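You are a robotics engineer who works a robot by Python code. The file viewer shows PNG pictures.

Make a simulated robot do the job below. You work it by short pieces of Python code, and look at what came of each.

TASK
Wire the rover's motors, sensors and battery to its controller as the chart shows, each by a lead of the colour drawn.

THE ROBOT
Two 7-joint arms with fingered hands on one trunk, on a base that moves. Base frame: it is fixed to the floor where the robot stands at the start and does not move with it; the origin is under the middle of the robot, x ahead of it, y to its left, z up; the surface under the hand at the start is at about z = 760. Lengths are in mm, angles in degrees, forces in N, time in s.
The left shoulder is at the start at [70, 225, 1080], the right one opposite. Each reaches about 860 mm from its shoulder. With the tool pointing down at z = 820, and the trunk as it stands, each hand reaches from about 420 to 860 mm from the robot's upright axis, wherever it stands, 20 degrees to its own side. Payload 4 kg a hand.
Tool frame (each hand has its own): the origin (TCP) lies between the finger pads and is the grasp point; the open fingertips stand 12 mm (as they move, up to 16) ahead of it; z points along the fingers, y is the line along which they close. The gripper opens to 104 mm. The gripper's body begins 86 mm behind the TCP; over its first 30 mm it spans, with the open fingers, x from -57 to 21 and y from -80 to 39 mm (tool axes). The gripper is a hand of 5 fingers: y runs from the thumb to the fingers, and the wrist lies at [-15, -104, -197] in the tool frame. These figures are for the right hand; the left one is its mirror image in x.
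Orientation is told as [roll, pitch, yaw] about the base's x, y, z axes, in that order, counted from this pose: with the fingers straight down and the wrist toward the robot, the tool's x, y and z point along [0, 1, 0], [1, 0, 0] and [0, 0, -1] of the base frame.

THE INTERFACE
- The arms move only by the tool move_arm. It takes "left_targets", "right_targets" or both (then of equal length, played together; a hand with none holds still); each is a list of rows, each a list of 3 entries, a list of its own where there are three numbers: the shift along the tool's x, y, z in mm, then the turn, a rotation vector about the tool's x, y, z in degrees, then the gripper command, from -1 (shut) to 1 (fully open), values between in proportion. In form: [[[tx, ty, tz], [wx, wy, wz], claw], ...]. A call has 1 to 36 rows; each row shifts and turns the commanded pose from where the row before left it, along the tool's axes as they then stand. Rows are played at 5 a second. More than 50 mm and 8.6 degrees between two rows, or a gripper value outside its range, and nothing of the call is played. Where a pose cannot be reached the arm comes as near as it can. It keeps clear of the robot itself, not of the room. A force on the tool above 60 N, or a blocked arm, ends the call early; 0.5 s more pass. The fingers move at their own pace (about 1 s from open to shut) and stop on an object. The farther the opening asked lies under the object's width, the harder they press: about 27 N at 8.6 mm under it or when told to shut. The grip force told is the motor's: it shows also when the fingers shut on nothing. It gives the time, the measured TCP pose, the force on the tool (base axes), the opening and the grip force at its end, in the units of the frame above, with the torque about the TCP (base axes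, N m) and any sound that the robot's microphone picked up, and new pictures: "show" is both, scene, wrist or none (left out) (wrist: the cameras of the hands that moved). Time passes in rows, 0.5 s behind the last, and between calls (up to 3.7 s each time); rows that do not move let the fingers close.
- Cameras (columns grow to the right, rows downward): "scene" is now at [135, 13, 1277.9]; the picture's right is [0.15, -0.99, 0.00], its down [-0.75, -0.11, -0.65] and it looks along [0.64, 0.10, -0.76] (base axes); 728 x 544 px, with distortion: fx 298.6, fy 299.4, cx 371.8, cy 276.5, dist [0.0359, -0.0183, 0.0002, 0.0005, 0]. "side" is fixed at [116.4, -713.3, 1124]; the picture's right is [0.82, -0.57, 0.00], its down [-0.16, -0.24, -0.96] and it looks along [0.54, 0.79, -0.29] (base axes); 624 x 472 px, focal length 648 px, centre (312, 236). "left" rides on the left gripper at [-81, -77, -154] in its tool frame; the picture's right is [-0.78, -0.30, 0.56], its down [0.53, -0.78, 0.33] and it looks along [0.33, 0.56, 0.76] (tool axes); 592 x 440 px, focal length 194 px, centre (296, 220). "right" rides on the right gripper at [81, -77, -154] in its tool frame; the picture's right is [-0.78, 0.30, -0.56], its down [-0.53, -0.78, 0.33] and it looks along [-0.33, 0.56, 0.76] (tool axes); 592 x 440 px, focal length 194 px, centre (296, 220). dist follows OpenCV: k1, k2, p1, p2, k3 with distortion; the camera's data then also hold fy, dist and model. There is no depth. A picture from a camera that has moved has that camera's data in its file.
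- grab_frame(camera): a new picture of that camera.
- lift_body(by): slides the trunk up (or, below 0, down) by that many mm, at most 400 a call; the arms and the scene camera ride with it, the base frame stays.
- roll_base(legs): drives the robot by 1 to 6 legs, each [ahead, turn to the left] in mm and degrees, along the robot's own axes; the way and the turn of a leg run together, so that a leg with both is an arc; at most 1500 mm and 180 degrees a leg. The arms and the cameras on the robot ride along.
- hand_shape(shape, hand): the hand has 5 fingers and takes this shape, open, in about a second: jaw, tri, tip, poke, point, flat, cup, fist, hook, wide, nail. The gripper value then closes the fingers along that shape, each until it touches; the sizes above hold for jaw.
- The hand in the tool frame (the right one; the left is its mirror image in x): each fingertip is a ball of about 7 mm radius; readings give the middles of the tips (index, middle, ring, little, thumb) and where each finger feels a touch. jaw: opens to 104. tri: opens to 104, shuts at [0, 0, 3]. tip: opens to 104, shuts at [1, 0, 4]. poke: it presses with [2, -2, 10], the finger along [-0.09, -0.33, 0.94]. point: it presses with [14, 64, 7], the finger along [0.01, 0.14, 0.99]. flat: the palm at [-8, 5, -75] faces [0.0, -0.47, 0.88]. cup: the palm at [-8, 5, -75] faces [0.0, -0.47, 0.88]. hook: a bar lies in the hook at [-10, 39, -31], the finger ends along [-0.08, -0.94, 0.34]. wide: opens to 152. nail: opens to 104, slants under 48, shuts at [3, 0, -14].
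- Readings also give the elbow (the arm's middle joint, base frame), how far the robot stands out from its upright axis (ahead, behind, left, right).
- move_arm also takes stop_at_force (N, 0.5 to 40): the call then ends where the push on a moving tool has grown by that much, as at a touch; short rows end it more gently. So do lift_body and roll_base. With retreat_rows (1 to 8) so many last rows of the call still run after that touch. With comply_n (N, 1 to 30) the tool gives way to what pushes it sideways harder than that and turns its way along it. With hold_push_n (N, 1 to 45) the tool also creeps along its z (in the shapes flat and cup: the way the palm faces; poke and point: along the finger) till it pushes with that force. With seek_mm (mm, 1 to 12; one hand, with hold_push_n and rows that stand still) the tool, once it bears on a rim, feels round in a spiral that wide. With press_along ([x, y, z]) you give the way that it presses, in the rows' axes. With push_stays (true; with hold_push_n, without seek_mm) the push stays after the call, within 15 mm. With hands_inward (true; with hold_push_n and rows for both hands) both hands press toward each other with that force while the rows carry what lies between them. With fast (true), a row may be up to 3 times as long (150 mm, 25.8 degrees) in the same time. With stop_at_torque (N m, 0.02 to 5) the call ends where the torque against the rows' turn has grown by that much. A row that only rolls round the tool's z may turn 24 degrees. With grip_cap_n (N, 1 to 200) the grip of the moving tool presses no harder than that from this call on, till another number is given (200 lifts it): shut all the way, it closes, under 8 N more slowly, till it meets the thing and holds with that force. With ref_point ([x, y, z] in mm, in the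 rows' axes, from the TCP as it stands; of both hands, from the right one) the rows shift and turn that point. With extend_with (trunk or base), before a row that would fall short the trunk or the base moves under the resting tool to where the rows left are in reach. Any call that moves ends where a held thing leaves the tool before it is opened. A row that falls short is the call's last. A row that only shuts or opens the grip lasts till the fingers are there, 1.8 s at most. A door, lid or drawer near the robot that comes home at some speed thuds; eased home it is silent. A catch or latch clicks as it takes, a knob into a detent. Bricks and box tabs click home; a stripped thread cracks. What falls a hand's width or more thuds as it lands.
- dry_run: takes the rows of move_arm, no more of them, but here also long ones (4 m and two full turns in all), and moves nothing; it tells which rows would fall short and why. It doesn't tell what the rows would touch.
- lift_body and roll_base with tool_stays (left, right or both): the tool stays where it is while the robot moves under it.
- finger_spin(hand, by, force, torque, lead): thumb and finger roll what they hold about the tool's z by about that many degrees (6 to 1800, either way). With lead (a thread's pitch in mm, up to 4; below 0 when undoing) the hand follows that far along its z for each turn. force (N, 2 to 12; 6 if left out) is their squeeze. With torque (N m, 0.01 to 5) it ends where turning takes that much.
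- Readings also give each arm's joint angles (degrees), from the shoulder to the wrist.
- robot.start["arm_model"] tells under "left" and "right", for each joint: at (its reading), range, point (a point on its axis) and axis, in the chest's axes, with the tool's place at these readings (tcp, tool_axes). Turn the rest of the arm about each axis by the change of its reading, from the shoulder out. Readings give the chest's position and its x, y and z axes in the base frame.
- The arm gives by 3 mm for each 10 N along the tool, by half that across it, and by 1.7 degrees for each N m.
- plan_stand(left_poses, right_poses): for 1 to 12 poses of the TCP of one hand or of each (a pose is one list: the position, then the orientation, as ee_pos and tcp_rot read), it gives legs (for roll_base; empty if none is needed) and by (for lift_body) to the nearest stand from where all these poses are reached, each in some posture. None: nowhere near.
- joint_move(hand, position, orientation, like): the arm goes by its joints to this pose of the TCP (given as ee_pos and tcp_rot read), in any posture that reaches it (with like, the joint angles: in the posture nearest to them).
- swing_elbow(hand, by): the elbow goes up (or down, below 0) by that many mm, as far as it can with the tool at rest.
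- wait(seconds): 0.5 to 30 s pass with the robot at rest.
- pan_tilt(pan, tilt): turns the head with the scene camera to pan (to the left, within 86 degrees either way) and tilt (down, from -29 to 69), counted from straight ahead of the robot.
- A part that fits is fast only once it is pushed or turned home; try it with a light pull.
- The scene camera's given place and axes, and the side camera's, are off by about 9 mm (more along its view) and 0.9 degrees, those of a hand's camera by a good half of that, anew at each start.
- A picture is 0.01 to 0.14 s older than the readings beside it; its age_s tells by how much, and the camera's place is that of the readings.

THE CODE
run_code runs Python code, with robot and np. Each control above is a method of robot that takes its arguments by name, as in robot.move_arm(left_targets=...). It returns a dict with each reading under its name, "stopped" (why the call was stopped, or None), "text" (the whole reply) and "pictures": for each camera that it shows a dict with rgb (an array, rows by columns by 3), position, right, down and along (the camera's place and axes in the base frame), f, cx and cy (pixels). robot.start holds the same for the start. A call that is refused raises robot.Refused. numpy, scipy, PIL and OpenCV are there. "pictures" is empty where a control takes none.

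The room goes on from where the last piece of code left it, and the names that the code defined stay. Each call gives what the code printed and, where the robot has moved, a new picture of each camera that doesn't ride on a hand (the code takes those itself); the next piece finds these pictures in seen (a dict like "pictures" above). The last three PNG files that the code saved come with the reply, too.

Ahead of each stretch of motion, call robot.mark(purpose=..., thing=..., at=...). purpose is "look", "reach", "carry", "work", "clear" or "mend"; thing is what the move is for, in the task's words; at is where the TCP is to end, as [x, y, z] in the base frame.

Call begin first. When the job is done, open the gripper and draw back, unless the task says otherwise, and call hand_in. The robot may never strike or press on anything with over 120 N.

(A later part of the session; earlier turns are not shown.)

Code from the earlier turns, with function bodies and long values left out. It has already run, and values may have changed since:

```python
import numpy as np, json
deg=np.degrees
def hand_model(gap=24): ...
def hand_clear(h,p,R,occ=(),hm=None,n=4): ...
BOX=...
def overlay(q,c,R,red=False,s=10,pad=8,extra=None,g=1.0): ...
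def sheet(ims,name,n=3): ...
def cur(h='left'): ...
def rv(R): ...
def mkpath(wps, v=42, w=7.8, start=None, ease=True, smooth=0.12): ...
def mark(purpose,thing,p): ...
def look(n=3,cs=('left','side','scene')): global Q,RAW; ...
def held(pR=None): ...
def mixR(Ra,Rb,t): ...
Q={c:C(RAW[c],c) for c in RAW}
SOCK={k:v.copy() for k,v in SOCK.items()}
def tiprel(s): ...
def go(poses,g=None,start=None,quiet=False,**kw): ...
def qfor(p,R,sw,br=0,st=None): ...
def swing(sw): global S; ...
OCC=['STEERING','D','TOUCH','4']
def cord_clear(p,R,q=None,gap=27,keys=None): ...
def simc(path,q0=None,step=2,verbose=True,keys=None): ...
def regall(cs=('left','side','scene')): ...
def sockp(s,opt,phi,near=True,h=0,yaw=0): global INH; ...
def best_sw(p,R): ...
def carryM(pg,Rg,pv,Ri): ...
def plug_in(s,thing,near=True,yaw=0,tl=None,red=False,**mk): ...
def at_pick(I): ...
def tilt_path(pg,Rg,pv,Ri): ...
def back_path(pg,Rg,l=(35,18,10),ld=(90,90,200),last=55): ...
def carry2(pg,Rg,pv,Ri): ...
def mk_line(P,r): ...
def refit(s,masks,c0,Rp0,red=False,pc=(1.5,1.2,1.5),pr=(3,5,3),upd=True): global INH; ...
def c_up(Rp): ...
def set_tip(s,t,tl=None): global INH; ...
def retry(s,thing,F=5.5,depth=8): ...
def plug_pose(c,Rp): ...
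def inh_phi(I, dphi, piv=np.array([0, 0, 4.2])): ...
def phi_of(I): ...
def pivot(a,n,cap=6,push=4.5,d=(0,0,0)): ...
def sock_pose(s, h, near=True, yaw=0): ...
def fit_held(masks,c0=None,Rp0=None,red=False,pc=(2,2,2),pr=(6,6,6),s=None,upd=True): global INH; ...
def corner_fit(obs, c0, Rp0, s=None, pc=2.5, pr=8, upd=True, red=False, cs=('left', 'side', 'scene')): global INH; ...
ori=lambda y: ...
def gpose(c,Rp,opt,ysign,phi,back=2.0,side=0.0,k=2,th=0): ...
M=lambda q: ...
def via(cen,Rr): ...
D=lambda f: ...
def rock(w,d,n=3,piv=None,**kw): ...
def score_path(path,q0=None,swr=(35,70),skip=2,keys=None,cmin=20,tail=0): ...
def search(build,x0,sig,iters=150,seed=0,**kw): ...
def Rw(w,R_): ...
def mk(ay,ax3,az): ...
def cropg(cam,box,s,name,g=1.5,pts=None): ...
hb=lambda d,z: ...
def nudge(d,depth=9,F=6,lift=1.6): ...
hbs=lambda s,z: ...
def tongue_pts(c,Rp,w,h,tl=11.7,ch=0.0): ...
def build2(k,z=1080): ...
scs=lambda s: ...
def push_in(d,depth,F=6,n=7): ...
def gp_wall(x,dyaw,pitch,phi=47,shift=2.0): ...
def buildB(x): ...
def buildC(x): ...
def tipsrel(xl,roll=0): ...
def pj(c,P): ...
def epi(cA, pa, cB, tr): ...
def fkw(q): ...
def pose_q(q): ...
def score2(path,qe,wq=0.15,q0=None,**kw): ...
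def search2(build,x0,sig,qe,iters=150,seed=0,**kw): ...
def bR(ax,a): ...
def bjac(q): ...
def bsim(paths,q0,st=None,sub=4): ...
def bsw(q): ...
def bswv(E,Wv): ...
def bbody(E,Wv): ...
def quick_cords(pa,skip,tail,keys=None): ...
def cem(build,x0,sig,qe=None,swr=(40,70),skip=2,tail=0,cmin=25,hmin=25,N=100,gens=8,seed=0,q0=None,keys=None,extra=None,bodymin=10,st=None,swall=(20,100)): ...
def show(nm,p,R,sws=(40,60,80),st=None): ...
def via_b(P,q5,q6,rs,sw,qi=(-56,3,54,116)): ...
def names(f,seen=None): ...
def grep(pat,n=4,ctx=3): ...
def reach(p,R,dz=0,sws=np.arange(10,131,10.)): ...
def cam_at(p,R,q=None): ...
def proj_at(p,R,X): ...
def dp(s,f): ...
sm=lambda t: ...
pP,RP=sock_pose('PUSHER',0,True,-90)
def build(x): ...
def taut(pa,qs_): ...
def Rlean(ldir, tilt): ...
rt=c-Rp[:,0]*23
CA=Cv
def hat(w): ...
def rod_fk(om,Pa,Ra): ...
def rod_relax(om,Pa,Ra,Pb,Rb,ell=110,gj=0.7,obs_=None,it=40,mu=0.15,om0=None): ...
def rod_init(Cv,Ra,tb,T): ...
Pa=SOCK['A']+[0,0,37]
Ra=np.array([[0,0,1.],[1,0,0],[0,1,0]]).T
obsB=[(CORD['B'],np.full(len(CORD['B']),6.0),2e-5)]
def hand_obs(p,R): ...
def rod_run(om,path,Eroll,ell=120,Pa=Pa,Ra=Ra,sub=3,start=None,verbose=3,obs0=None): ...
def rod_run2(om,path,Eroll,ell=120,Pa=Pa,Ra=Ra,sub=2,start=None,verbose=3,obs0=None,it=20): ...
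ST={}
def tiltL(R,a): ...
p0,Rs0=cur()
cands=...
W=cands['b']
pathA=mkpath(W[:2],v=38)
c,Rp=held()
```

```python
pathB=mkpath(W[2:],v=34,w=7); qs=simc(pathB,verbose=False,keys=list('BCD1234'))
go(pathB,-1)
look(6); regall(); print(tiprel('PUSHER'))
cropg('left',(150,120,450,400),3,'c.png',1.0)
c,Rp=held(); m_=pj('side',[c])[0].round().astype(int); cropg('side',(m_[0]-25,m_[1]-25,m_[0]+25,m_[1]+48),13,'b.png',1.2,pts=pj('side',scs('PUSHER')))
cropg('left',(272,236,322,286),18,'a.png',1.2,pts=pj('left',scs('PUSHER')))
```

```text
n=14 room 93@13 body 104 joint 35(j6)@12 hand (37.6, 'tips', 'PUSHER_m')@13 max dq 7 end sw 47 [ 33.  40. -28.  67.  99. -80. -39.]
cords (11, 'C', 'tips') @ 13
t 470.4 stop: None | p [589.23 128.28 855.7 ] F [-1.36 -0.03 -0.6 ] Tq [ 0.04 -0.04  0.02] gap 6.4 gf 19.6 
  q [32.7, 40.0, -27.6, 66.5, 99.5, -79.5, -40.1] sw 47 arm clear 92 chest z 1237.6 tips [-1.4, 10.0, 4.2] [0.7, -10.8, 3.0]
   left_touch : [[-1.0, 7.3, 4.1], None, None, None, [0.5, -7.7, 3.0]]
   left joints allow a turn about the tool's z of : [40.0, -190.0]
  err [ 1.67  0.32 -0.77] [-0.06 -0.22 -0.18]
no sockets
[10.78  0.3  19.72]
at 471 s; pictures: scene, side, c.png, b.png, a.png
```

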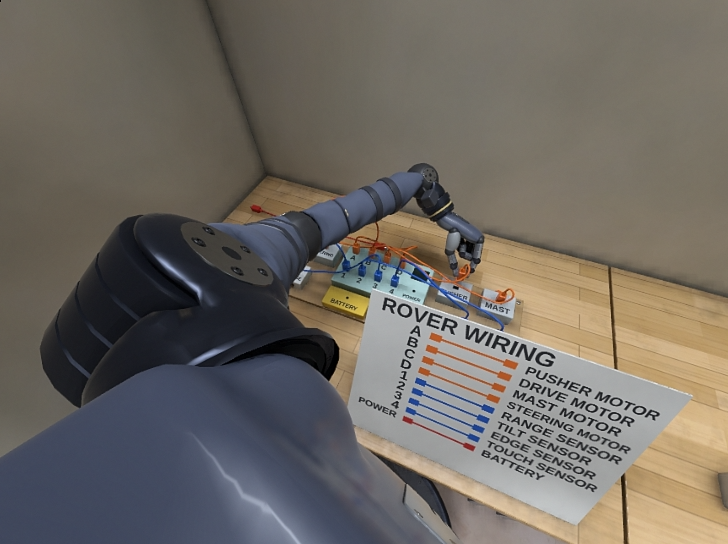

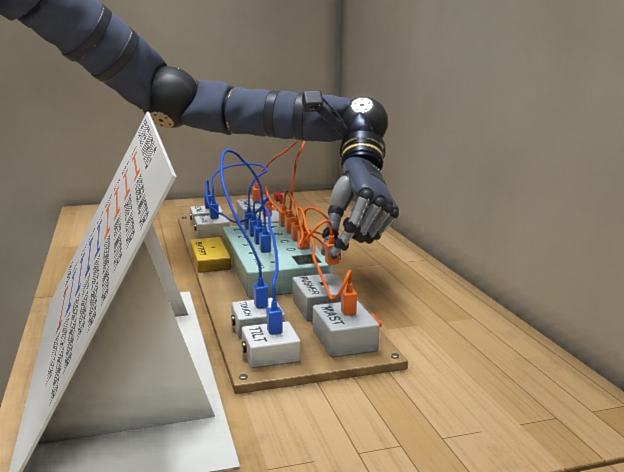

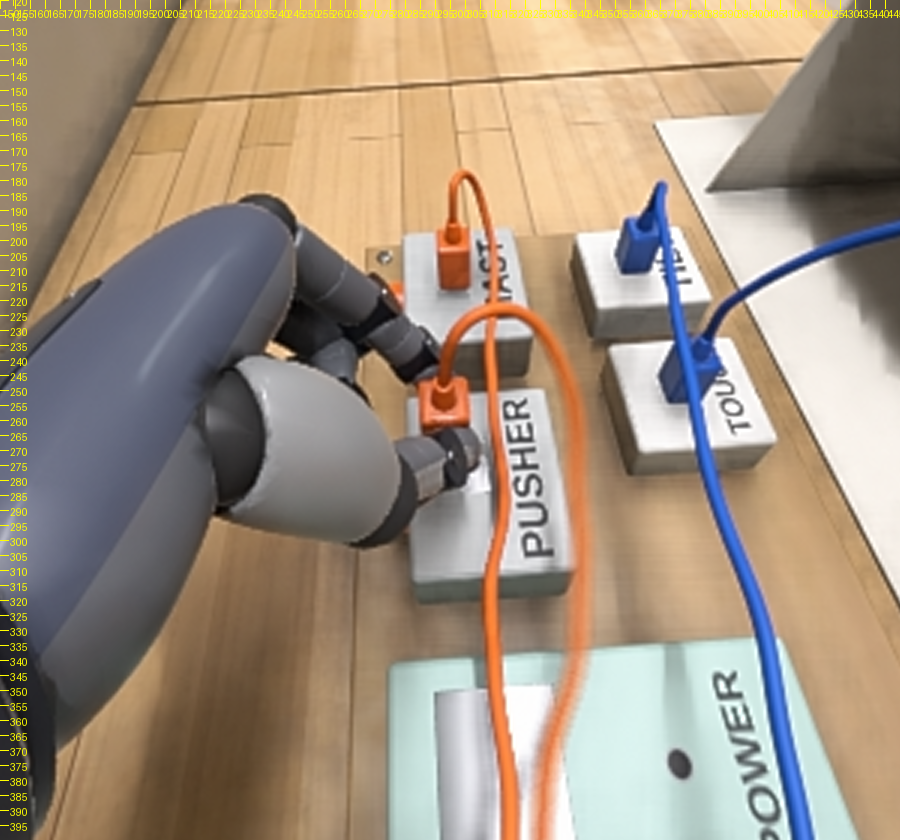

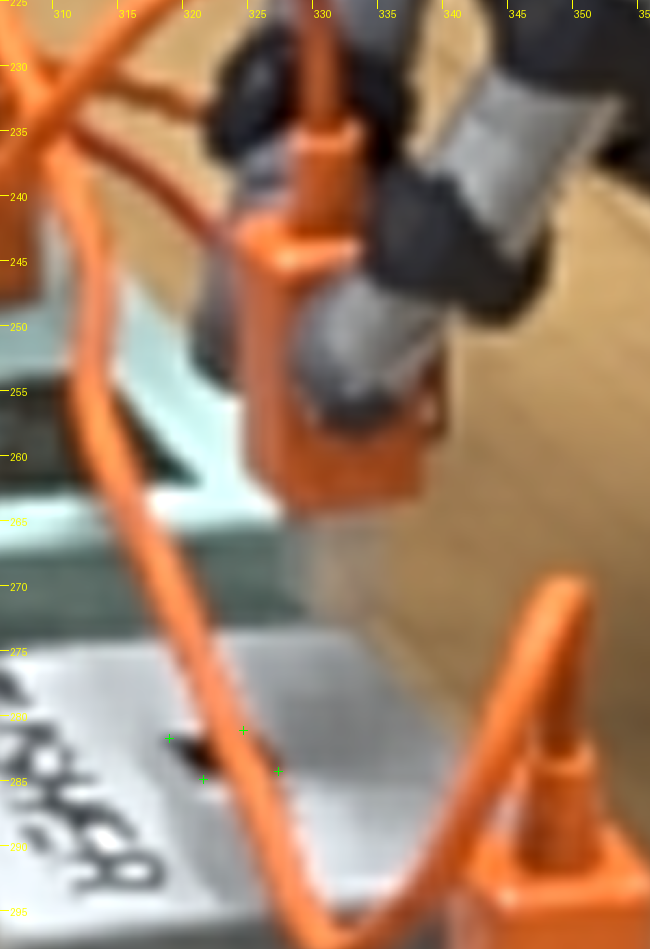

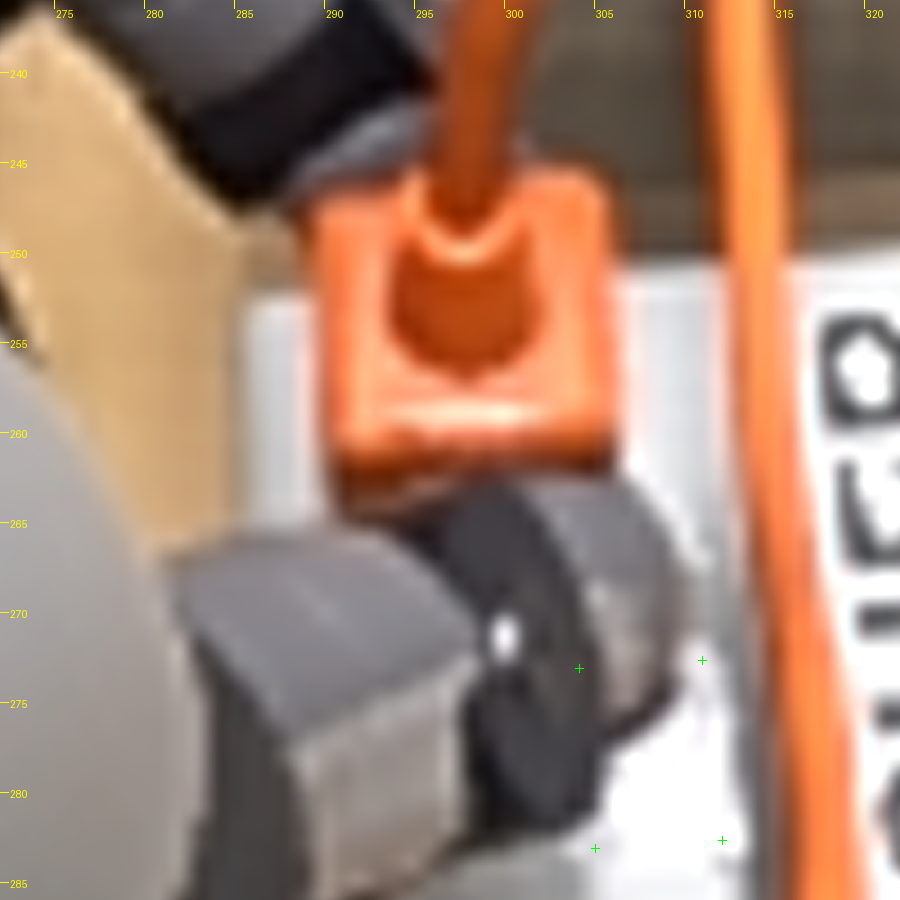

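```python
print(BOX['PUSHER_m'],SOCK['PUSHER'])
def boxtop(k):
    c_,h_=BOX[k]; return np.array([c_+h_*[a,b,1] for a,b in ((1,1),(1,-1),(-1,-1),(-1,1))])
Pts=np.vstack([boxtop('PUSHER_m'),scs('PUSHER'),hbs('MAST',0),hbs('MAST',28),[SOCK['POWER']],hbs('TOUCH',28)])
cropg('left',(270,195,400,385),5,'c.png',0.9,pts=pj('left',Pts))
cropg('scene',(430,255,515,315),12,'b.png',1.1,pts=pj('scene',Pts))
cropg('left',(296,262,326,292),28,'a.png',0.85,pts=pj('left',scs('PUSHER')))
```

```text
(array([572.  , 129.46, 778.85]), array([29.  , 35.5 , 28.85])) [576.71 128.92 808.  ]
at 471 s; pictures: c.png, b.png, a.png
```

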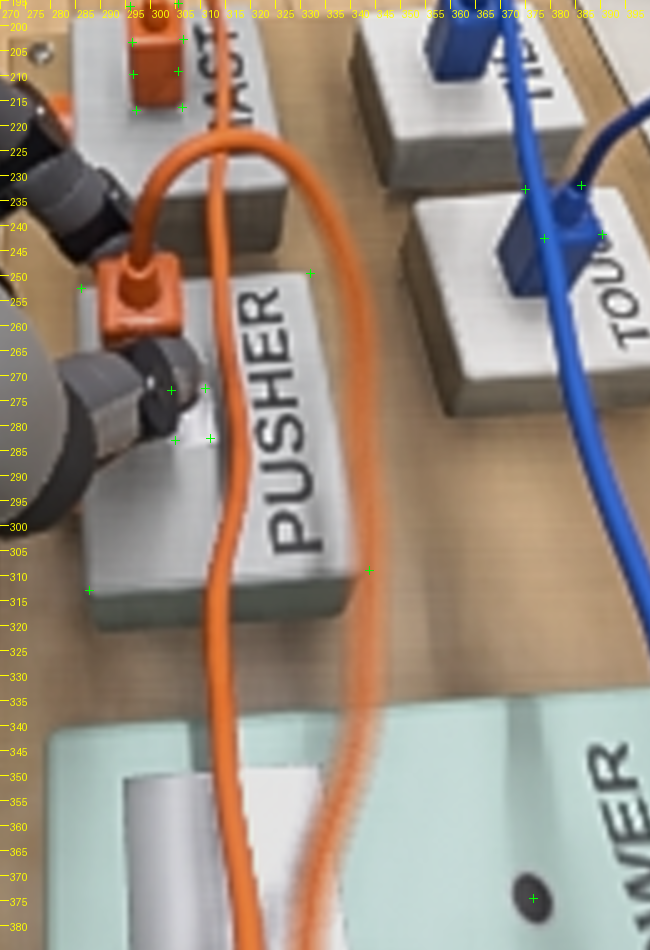

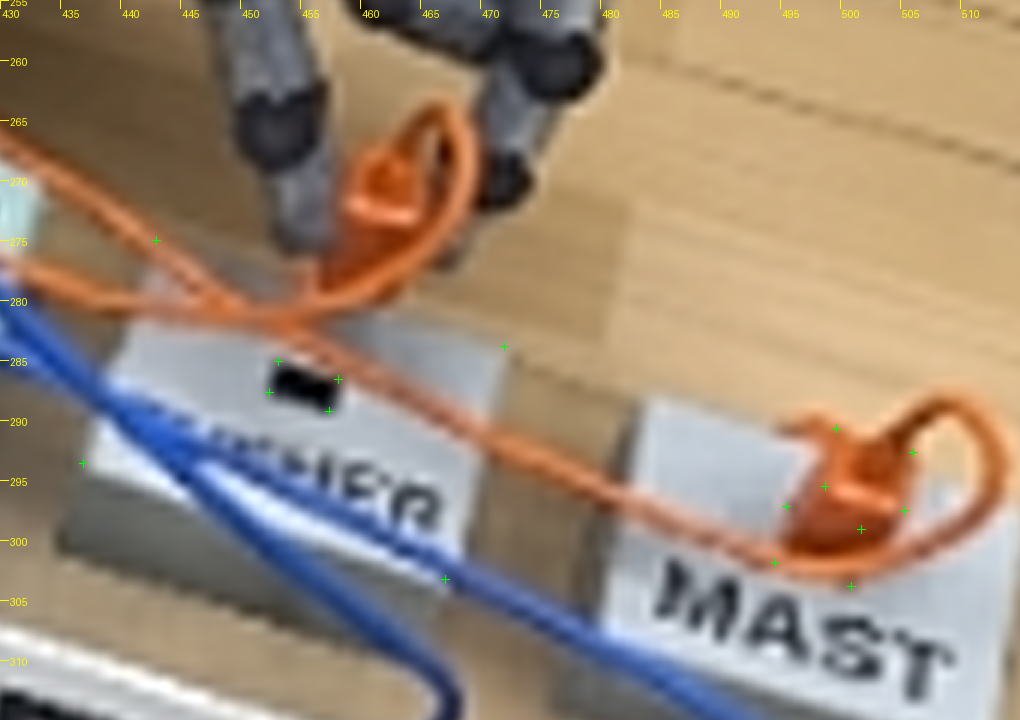

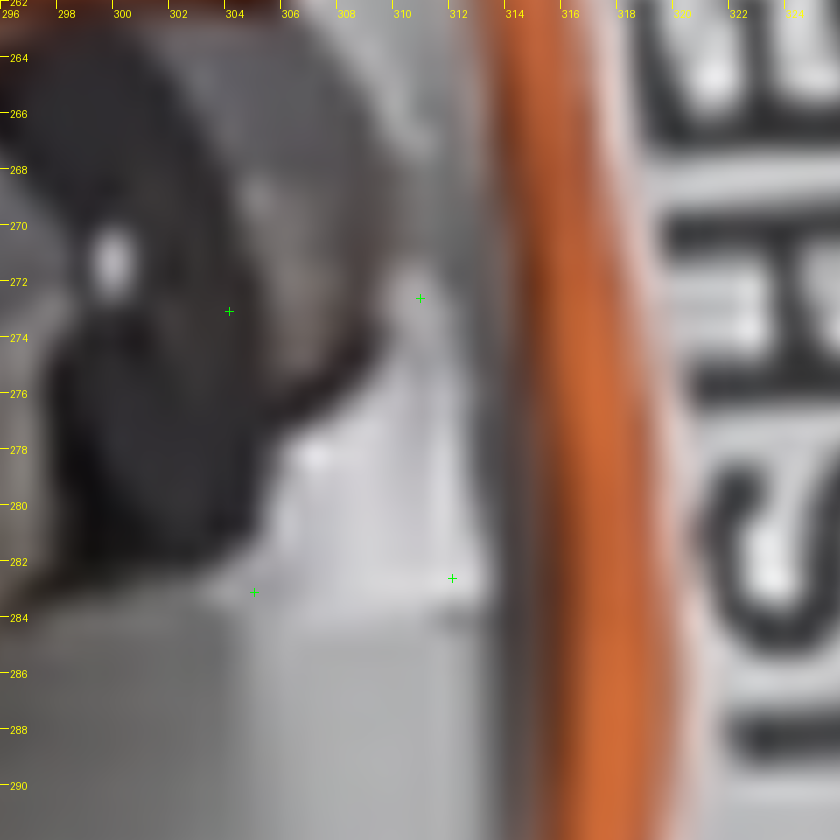

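```python
obs=[('left','top',(289.4,247),0.5),('left','top',(305.5,245.5),0.5),('left','top',(306.3,260.2),0.5),('left','top',(290.4,261.2),0.5),('left','rt',(297.8,246.8),0.7),('left','rb',(297.9,252.5),0.5),
('side','top',(324,242.3),0.6),('side','top',(327.2,245.6),0.5),('side','bot',(324.8,261.3),0.5),('side','bot',(327.8,264.7),0.5),('side','bot',(338.6,263.4),0.5),('side','rt',(330.8,235.2),0.5),
('scene','top',(458.5,272),0.6),('scene','top',(464.5,273.5),0.6)]
r=corner_fit(obs,*held(),'PUSHER',upd=True,pr=8,pc=4)
pP,RP=sock_pose('PUSHER',0,True,-90); print(pP,deg(rv(RP@cur()[1].T)),hand_clear('left',pP,RP,OCC,hand_model(14)))
```

```text
cost 24.7 axis [ 0.04 -0.02 -1.  ] wide [ 0.01 -1.    0.02] in hand [ 1.13 -0.6   5.37] phi 36.6 ('tip', array([11.46, -1.44, 17.23]))
  touches in plug axes [array([-2.7,  0.8,  7.8]), array([-1.9, -0.7, -7.2])]
[579.02 129.11 826.91] [ 1.1   2.33 -0.7 ] [(8.9, 'tips', 'PUSHER_m'), (20.4, 'fingers', 'PUSHER_m'), (31.3, 'curled', 'PUSHER_m'), (42.1, 'tips', 'ctl')]
at 471 s; pictures: a.png
```

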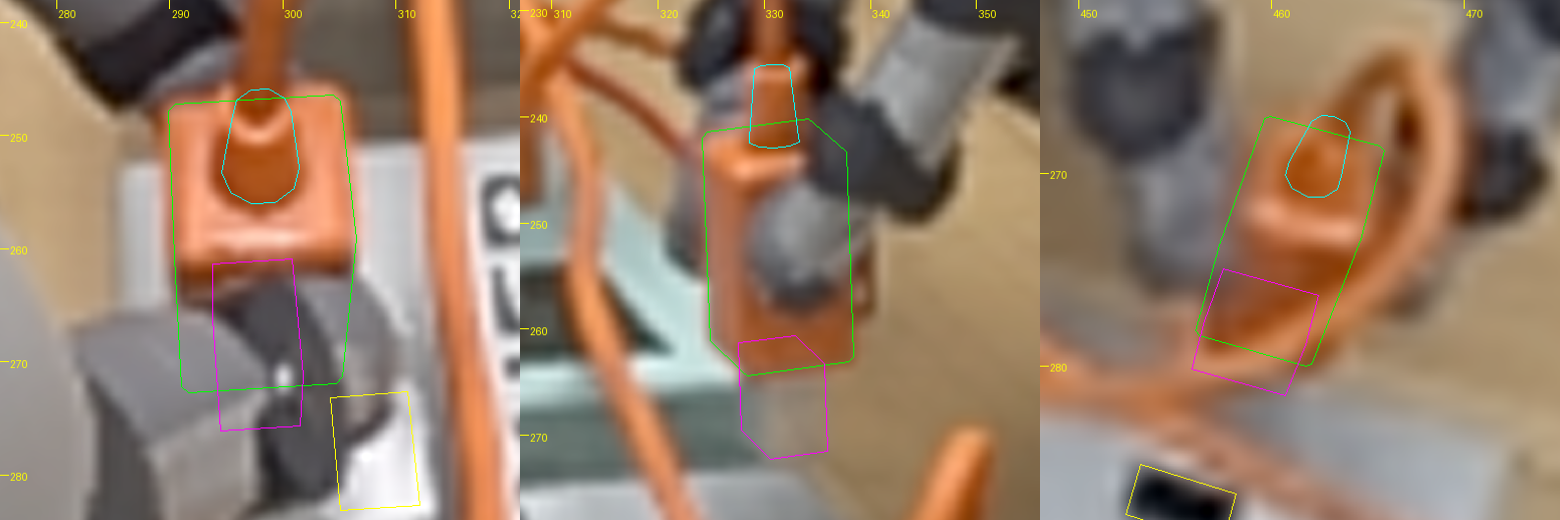

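```python
path=mkpath([(pP+[7,0,20],RP),(pP+[3,0,16],RP),(pP+[0,0,15],RP)],v=6,w=4)
go(path,-1,stop_at_force=6)
look(8); regall(); print(tiprel('PUSHER'))
cropg('side',(305,240,345,295),16,'b.png',1.2,pts=pj('side',np.vstack([scs('PUSHER'),hbs('PUSHER',15)])))
cropg('left',(275,236,320,290),16,'a.png',1.0,pts=pj('left',np.vstack([scs('PUSHER'),hbs('PUSHER',43)])))
cropg('scene',(444,266,474,296),26,'c.png',1.2,pts=pj('scene',scs('PUSHER')))
```

```text
t 472.8 stop: None | p [579.78 130.39 841.3 ] F [-0.44  0.06  0.4 ] Tq [0.01 0.03 0.03] gap 5.8 gf 20.2 
  q [31.9, 39.3, -28.2, 65.3, 99.4, -80.1, -39.9] sw 48 arm clear 90 chest z 1237.6 tips [-1.4, 10.0, 4.2] [1.8, -11.3, 3.1]
   left_touch : [[-1.8, 8.9, 3.7], None, None, None, [0.8, -8.1, 3.2]]
   left joints allow a turn about the tool's z of : [40.0, -180.0]
  err [ 0.76  1.27 -0.61] [-0.2  -0.07  0.47]
no sockets
[0.8  1.15 2.89]
at 473 s; pictures: scene, side, b.png, a.png, c.png
```

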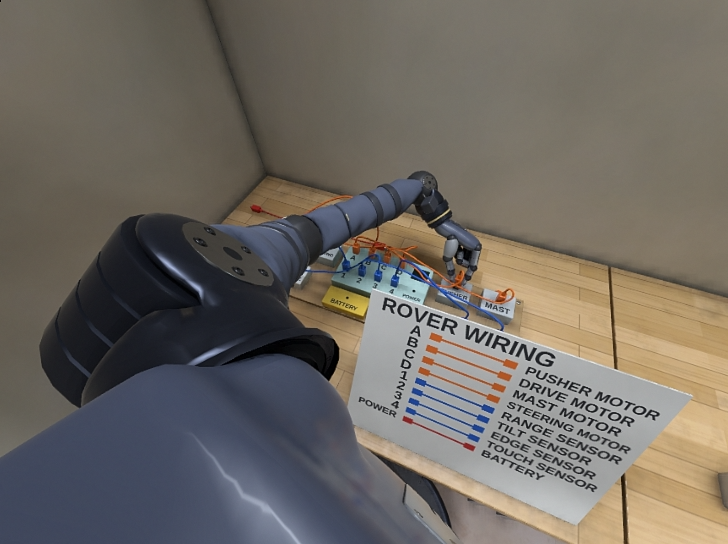

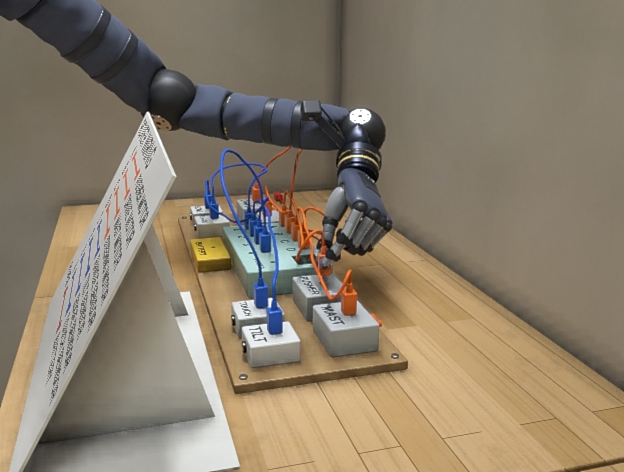

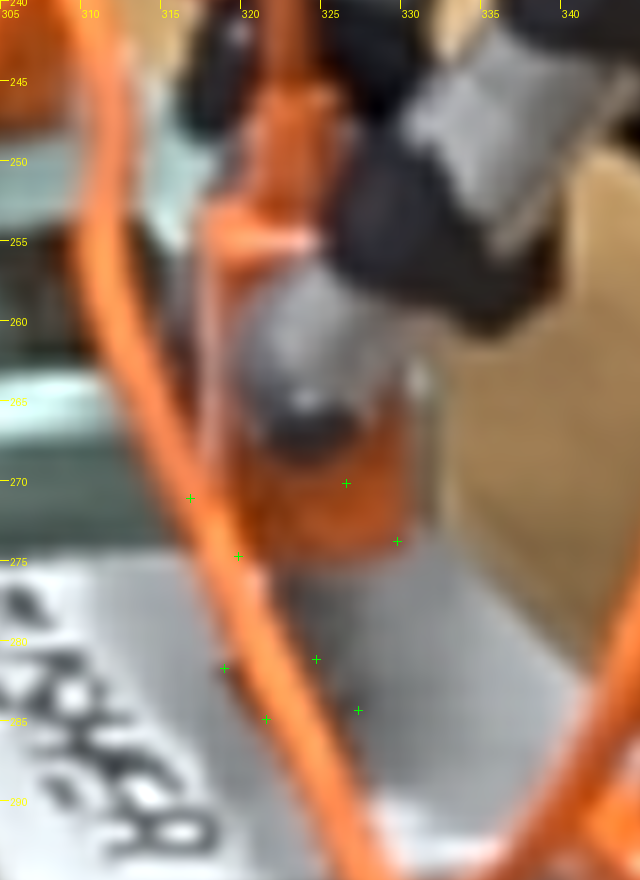

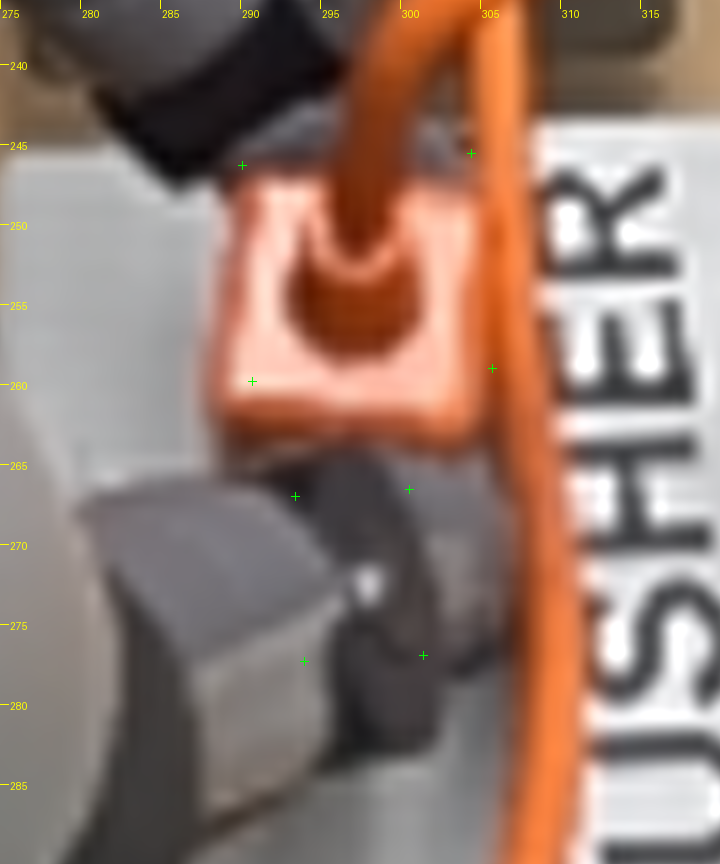

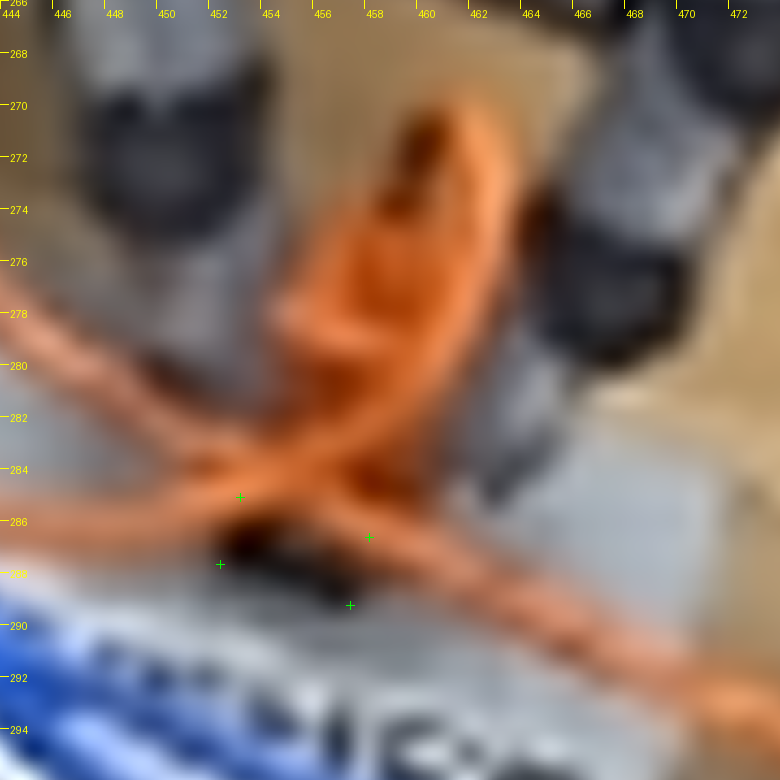

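```python
obs=[('left','top',(289.6,246.8),0.5),('left','top',(305.3,247.6),0.9),('left','top',(304.8,263),0.7),('left','top',(288.2,262),0.5),('left','rt',(297.5,249),0.7),('left','rb',(297.1,254.3),0.5),
('side','top',(317.5,252.6),0.6),('side','top',(319,256),0.6),('side','bot',(330.7,274.6),0.5),('side','bot',(319.7,276),0.8),('side','rt',(323.5,245.6),0.5),
('scene','top',(454.4,278.2),0.6)]
r=corner_fit(obs,*held(),'PUSHER',upd=True,pr=8,pc=3)
pP,RP=sock_pose('PUSHER',0,True,-90); print(pP+[0,0,14.5]-cur()[0],deg(rv(RP@cur()[1].T)),hand_clear('left',pP,RP,OCC,hand_model(14)),cord_clear(pP,RP,qfor(pP,RP,48),14)[:4])
```

```text
cost 23.5 axis [ 0.03 -0.07 -1.  ] wide [-0.11 -0.99  0.07] in hand [1.47 0.28 5.49] phi 37.2 ('tip', array([ 1.87, -1.44,  2.72]))
  touches in plug axes [array([-3.2,  1.5,  8.7]), array([-2.4, -2. , -8.1])]
[-1.11 -0.58  0.37] [4.09 1.81 6.2 ] [(9.8, 'tips', 'PUSHER_m'), (19.4, 'fingers', 'PUSHER_m'), (30.8, 'curled', 'PUSHER_m'), (42.2, 'tips', 'ctl')] [(-1, 'C', 'tips'), (25, 'B', 'forearm'), (34, 'D', 'flange'), (57, 'A', 'forearm')]
at 473 s; pictures: a.png
```

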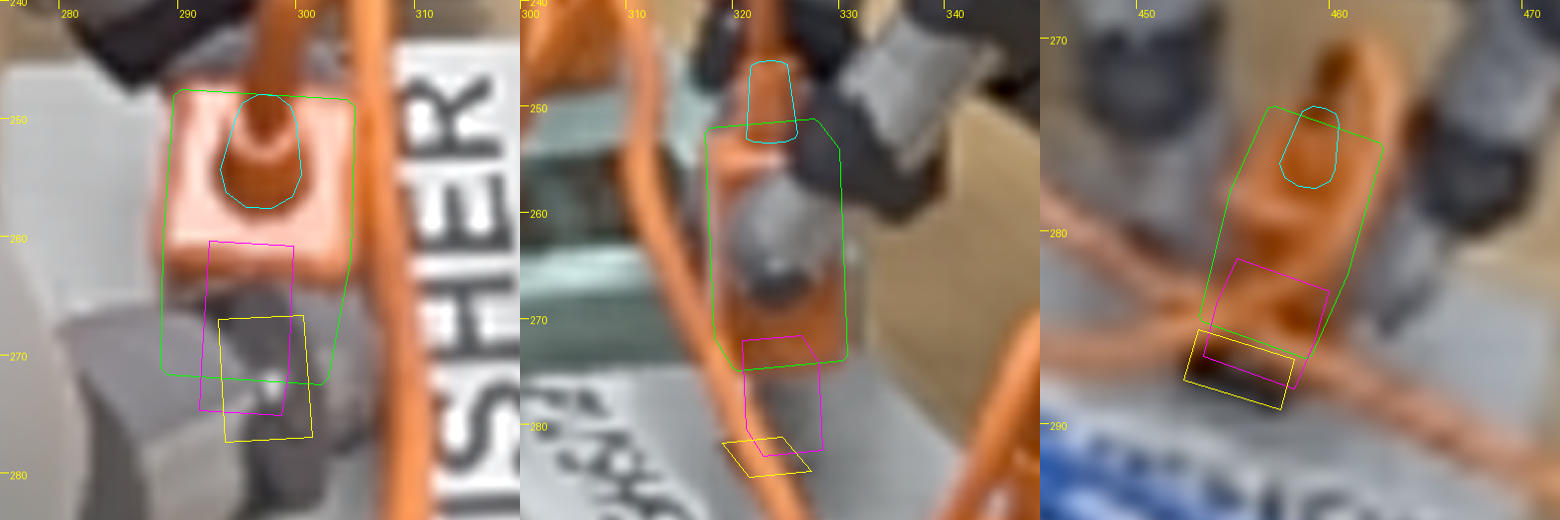

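```python
p,R=cur(); go([(p+(pP+[0,0,14]-p)*f,mixR(R,RP,f)) for f in (0.35,0.75,1)],-1)
look(8); regall(); print(tiprel('PUSHER'))
cropg('side',(305,240,345,295),16,'b.png',1.2,pts=pj('side',np.vstack([scs('PUSHER'),hbs('PUSHER',14),hbs('PUSHER',42)])))
cropg('left',(275,236,320,290),16,'a.png',1.0,pts=pj('left',np.vstack([scs('PUSHER'),hbs('PUSHER',42)])))
cropg('scene',(444,266,474,296),26,'c.png',1.2,pts=pj('scene',np.vstack([scs('PUSHER'),hbs('PUSHER',42)])))
```

```text
t 474.0 stop: None | p [578.07 128.23 841.4 ] F [-0.85  0.03  0.2 ] Tq [ 0.03  0.02 -0.01] gap 5.4 gf 19.9 
  q [30.5, 40.9, -28.7, 69.8, 96.6, -76.4, -30.2] sw 49 arm clear 98 chest z 1237.6 tips [-3.1, 9.3, 4.1] [5.8, -10.0, 2.2]
   left_touch : [[-1.5, 8.1, 4.4], None, None, None, [4.1, -7.0, 2.7]]
   left joints allow a turn about the tool's z of : [50.0, -170.0]
  err [-0.6  -1.57  0.23] [ 0.37  0.06 -0.22]
no sockets
[-0.63 -1.37  2.73]
at 474 s; pictures: scene, side, b.png, a.png, c.png
```

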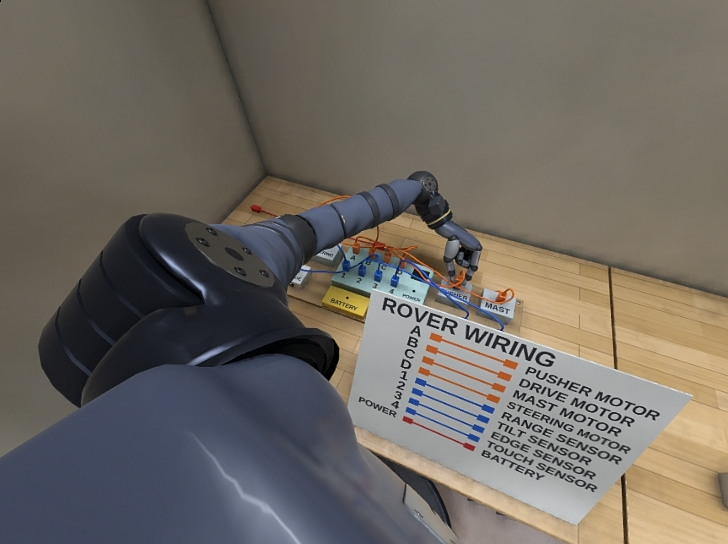

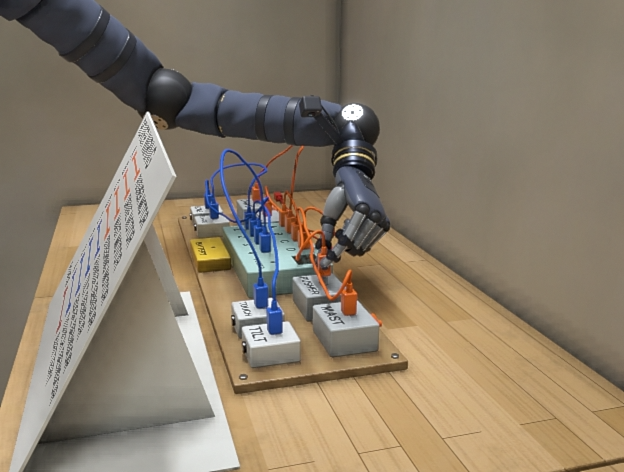

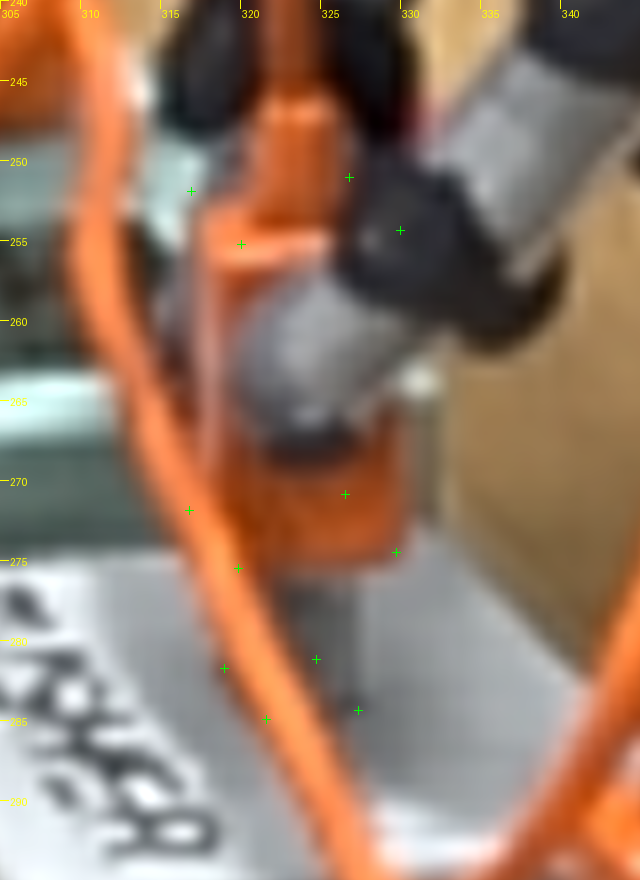

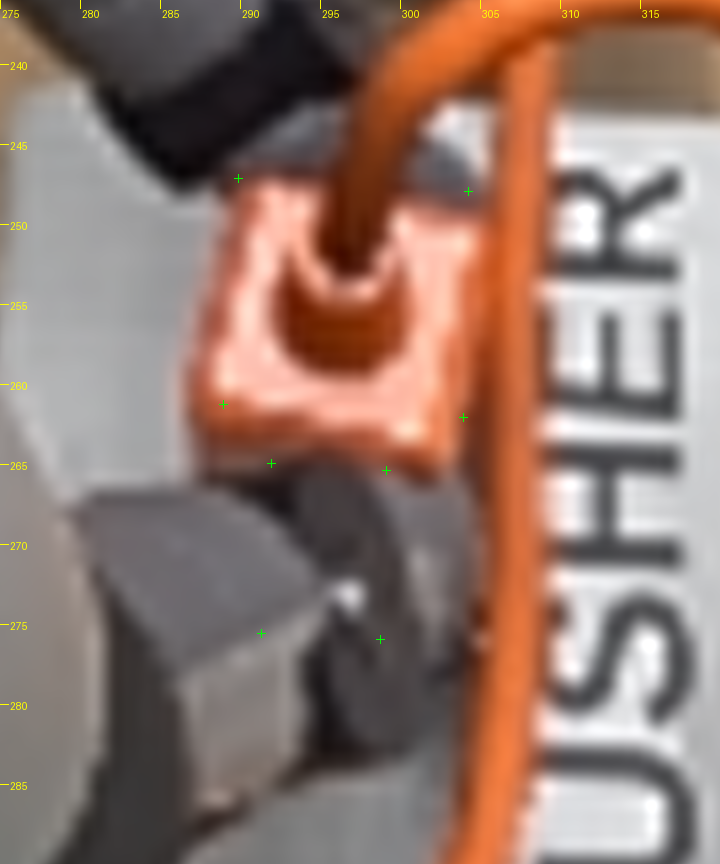

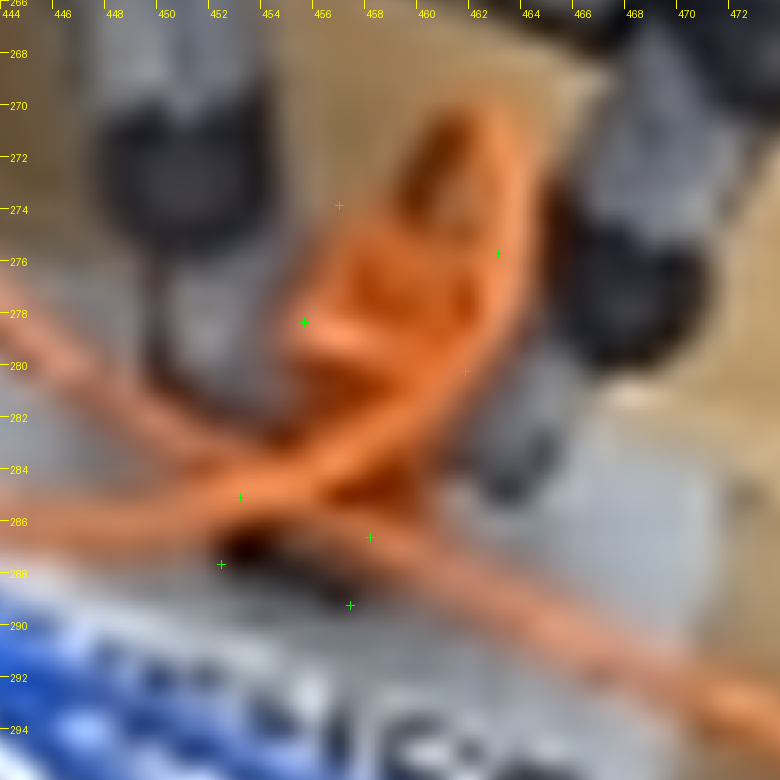

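```python
p,R=cur(); go([(p,R)]*2,-1,grip_cap_n=13)
look(6); regall(); print(tiprel('PUSHER'))
cropg('side',(305,240,345,295),16,'b.png',1.2,pts=pj('side',np.vstack([scs('PUSHER'),hbs('PUSHER',14),hbs('PUSHER',42)])))
cropg('left',(275,236,320,290),16,'a.png',1.0,pts=pj('left',np.vstack([scs('PUSHER'),hbs('PUSHER',42)])))
cropg('scene',(444,266,474,296),26,'c.png',1.2,pts=pj('scene',np.vstack([scs('PUSHER'),hbs('PUSHER',42)])))
```

```text
t 474.9 stop: None | p [578.32 128.42 841.5 ] F [ 0.47  0.16 -0.1 ] Tq [-0.    0.01  0.01] gap 4.5 gf 13.4 
  q [30.5, 40.9, -28.7, 69.8, 96.6, -76.5, -30.3] sw 49 arm clear 98 chest z 1237.6 tips [-1.4, 8.5, 4.6] [3.8, -10.9, 2.8]
   left_mean force : [0.37, 0.11, -0.24]
   left_touch : [[-0.8, 7.8, 3.6], None, None, None, [3.3, -7.5, 3.4]]
   right_mean force : [-0.22, -0.22, 0.09]
   left joints allow a turn about the tool's z of : [50.0, -170.0]
  err [0.25 0.19 0.1 ] [ 0.  -0.  -0.1]
no sockets
[-0.38 -1.17  2.83]
at 475 s; pictures: scene, side, b.png, a.png, c.png
```

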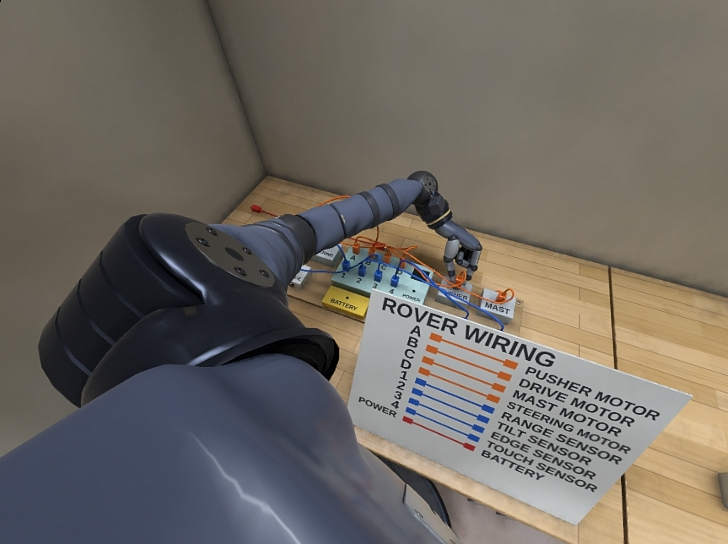

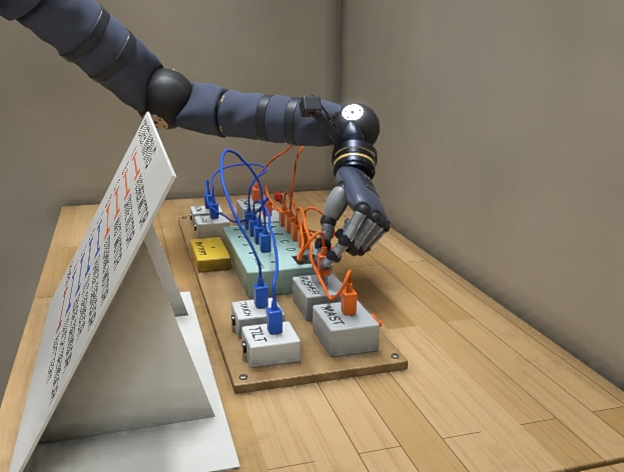

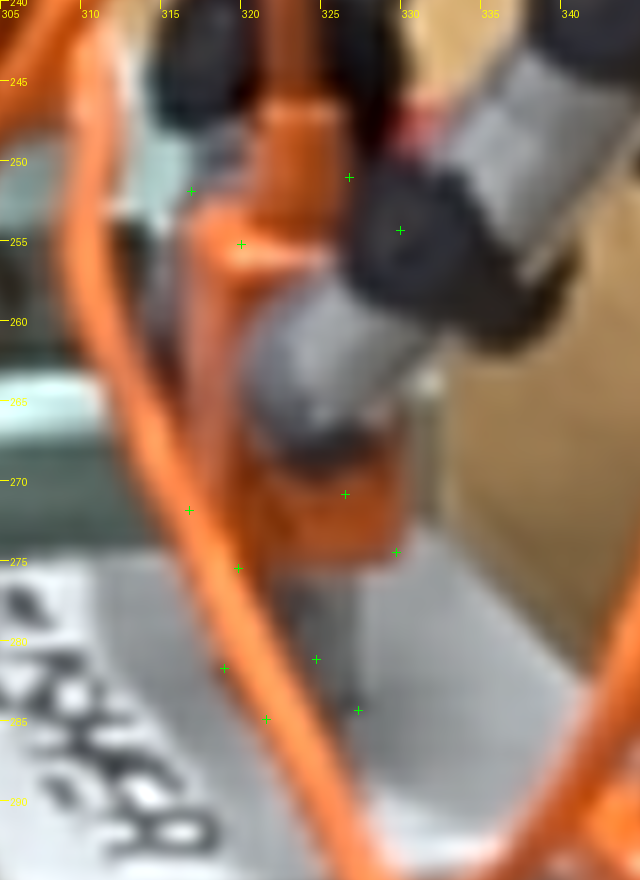

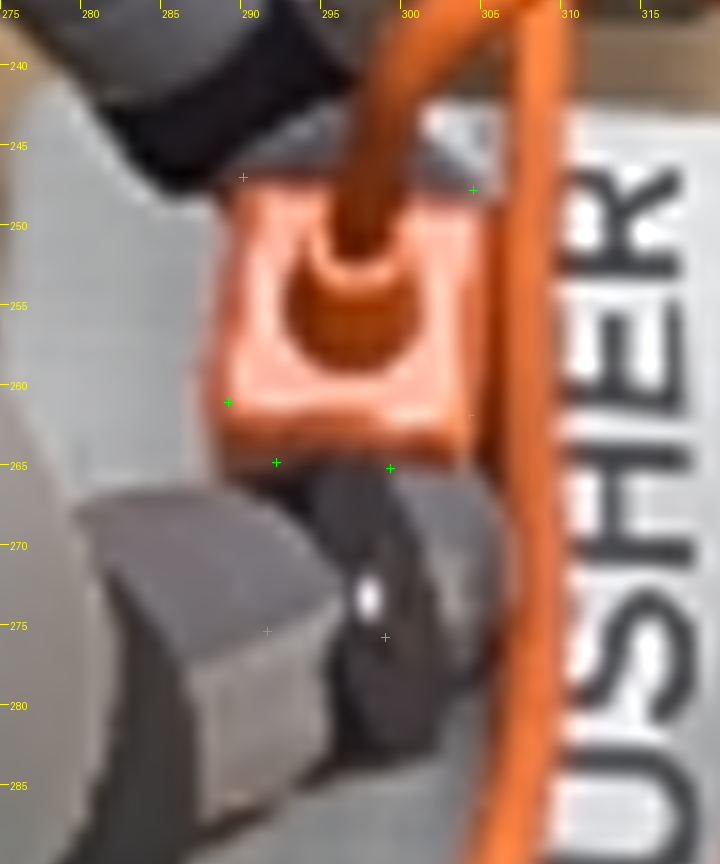

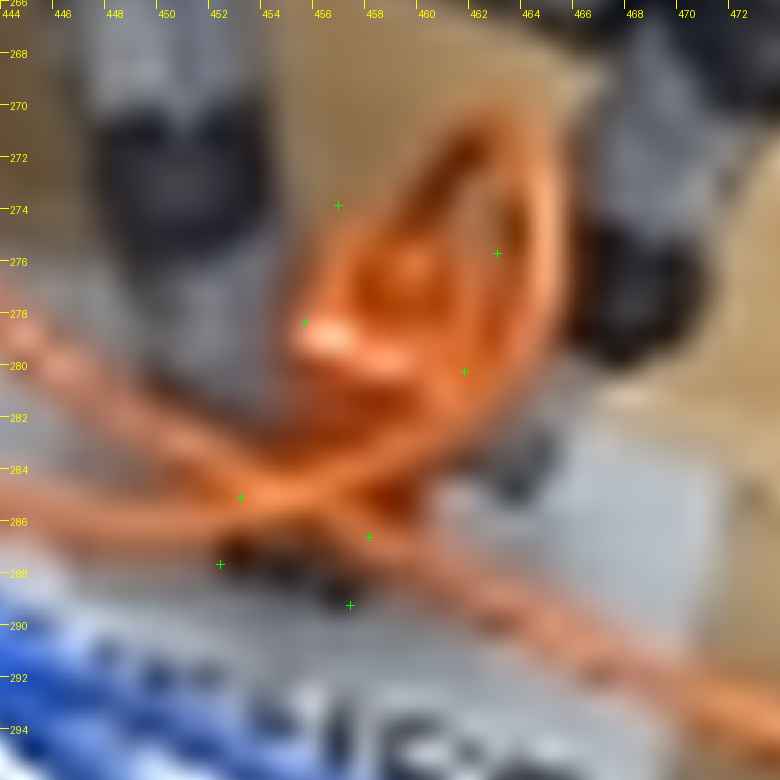

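```python
set_tip('PUSHER',(0,0,2.0))
mark('work','orange lead into PUSHER',cur()[0]+[0,0,-14])
push_in((-0.2,0.0),8.5)
look(6); regall(); print(tiprel('PUSHER'))
cropg('side',(305,240,345,295),16,'b.png',1.2,pts=pj('side',np.vstack([scs('PUSHER'),hbs('PUSHER',7),hbs('PUSHER',35)])))
cropg('left',(275,236,320,290),16,'a.png',1.0,pts=pj('left',np.vstack([scs('PUSHER'),hbs('PUSHER',35)])))
cropg('scene',(444,266,474,296),26,'c.png',1.2,pts=pj('scene',np.vstack([scs('PUSHER'),hbs('PUSHER',35)])))
```

```text
t 476.4 stop: stopped in row 5 (left hand): the force on the tool changed by as much as was asked; the commanded pose now lies on the row's line, as far along as the tool got | p [577.63 128.3  841.  ] F [ 0.25 -0.76  0.9 ] Tq [-0.03  0.01  0.01] gap 3.1 gf 12.9 
  q [30.4, 40.8, -28.7, 69.6, 96.6, -76.5, -30.5] sw 49 arm clear 97 chest z 1237.5 tips [-1.4, 8.5, 4.6] [3.8, -10.9, 2.8]
   left_touch : [[-1.3, 7.8, 3.9], None, None, None, [2.8, -8.3, 3.5]]
   left joints allow a turn about the tool's z of : [50.0, -170.0]
   stopped in row 5 (left hand) : the force on the tool changed by as much as was asked; the commanded pose now lies on the row's line, as far along as the tool got
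  err [-0.5  -0.13  8.  ] [-0.28 -0.1   0.  ]
no sockets
[-0.64 -0.28  1.5 ]
at 476 s; pictures: scene, side, b.png, a.png, c.png
```

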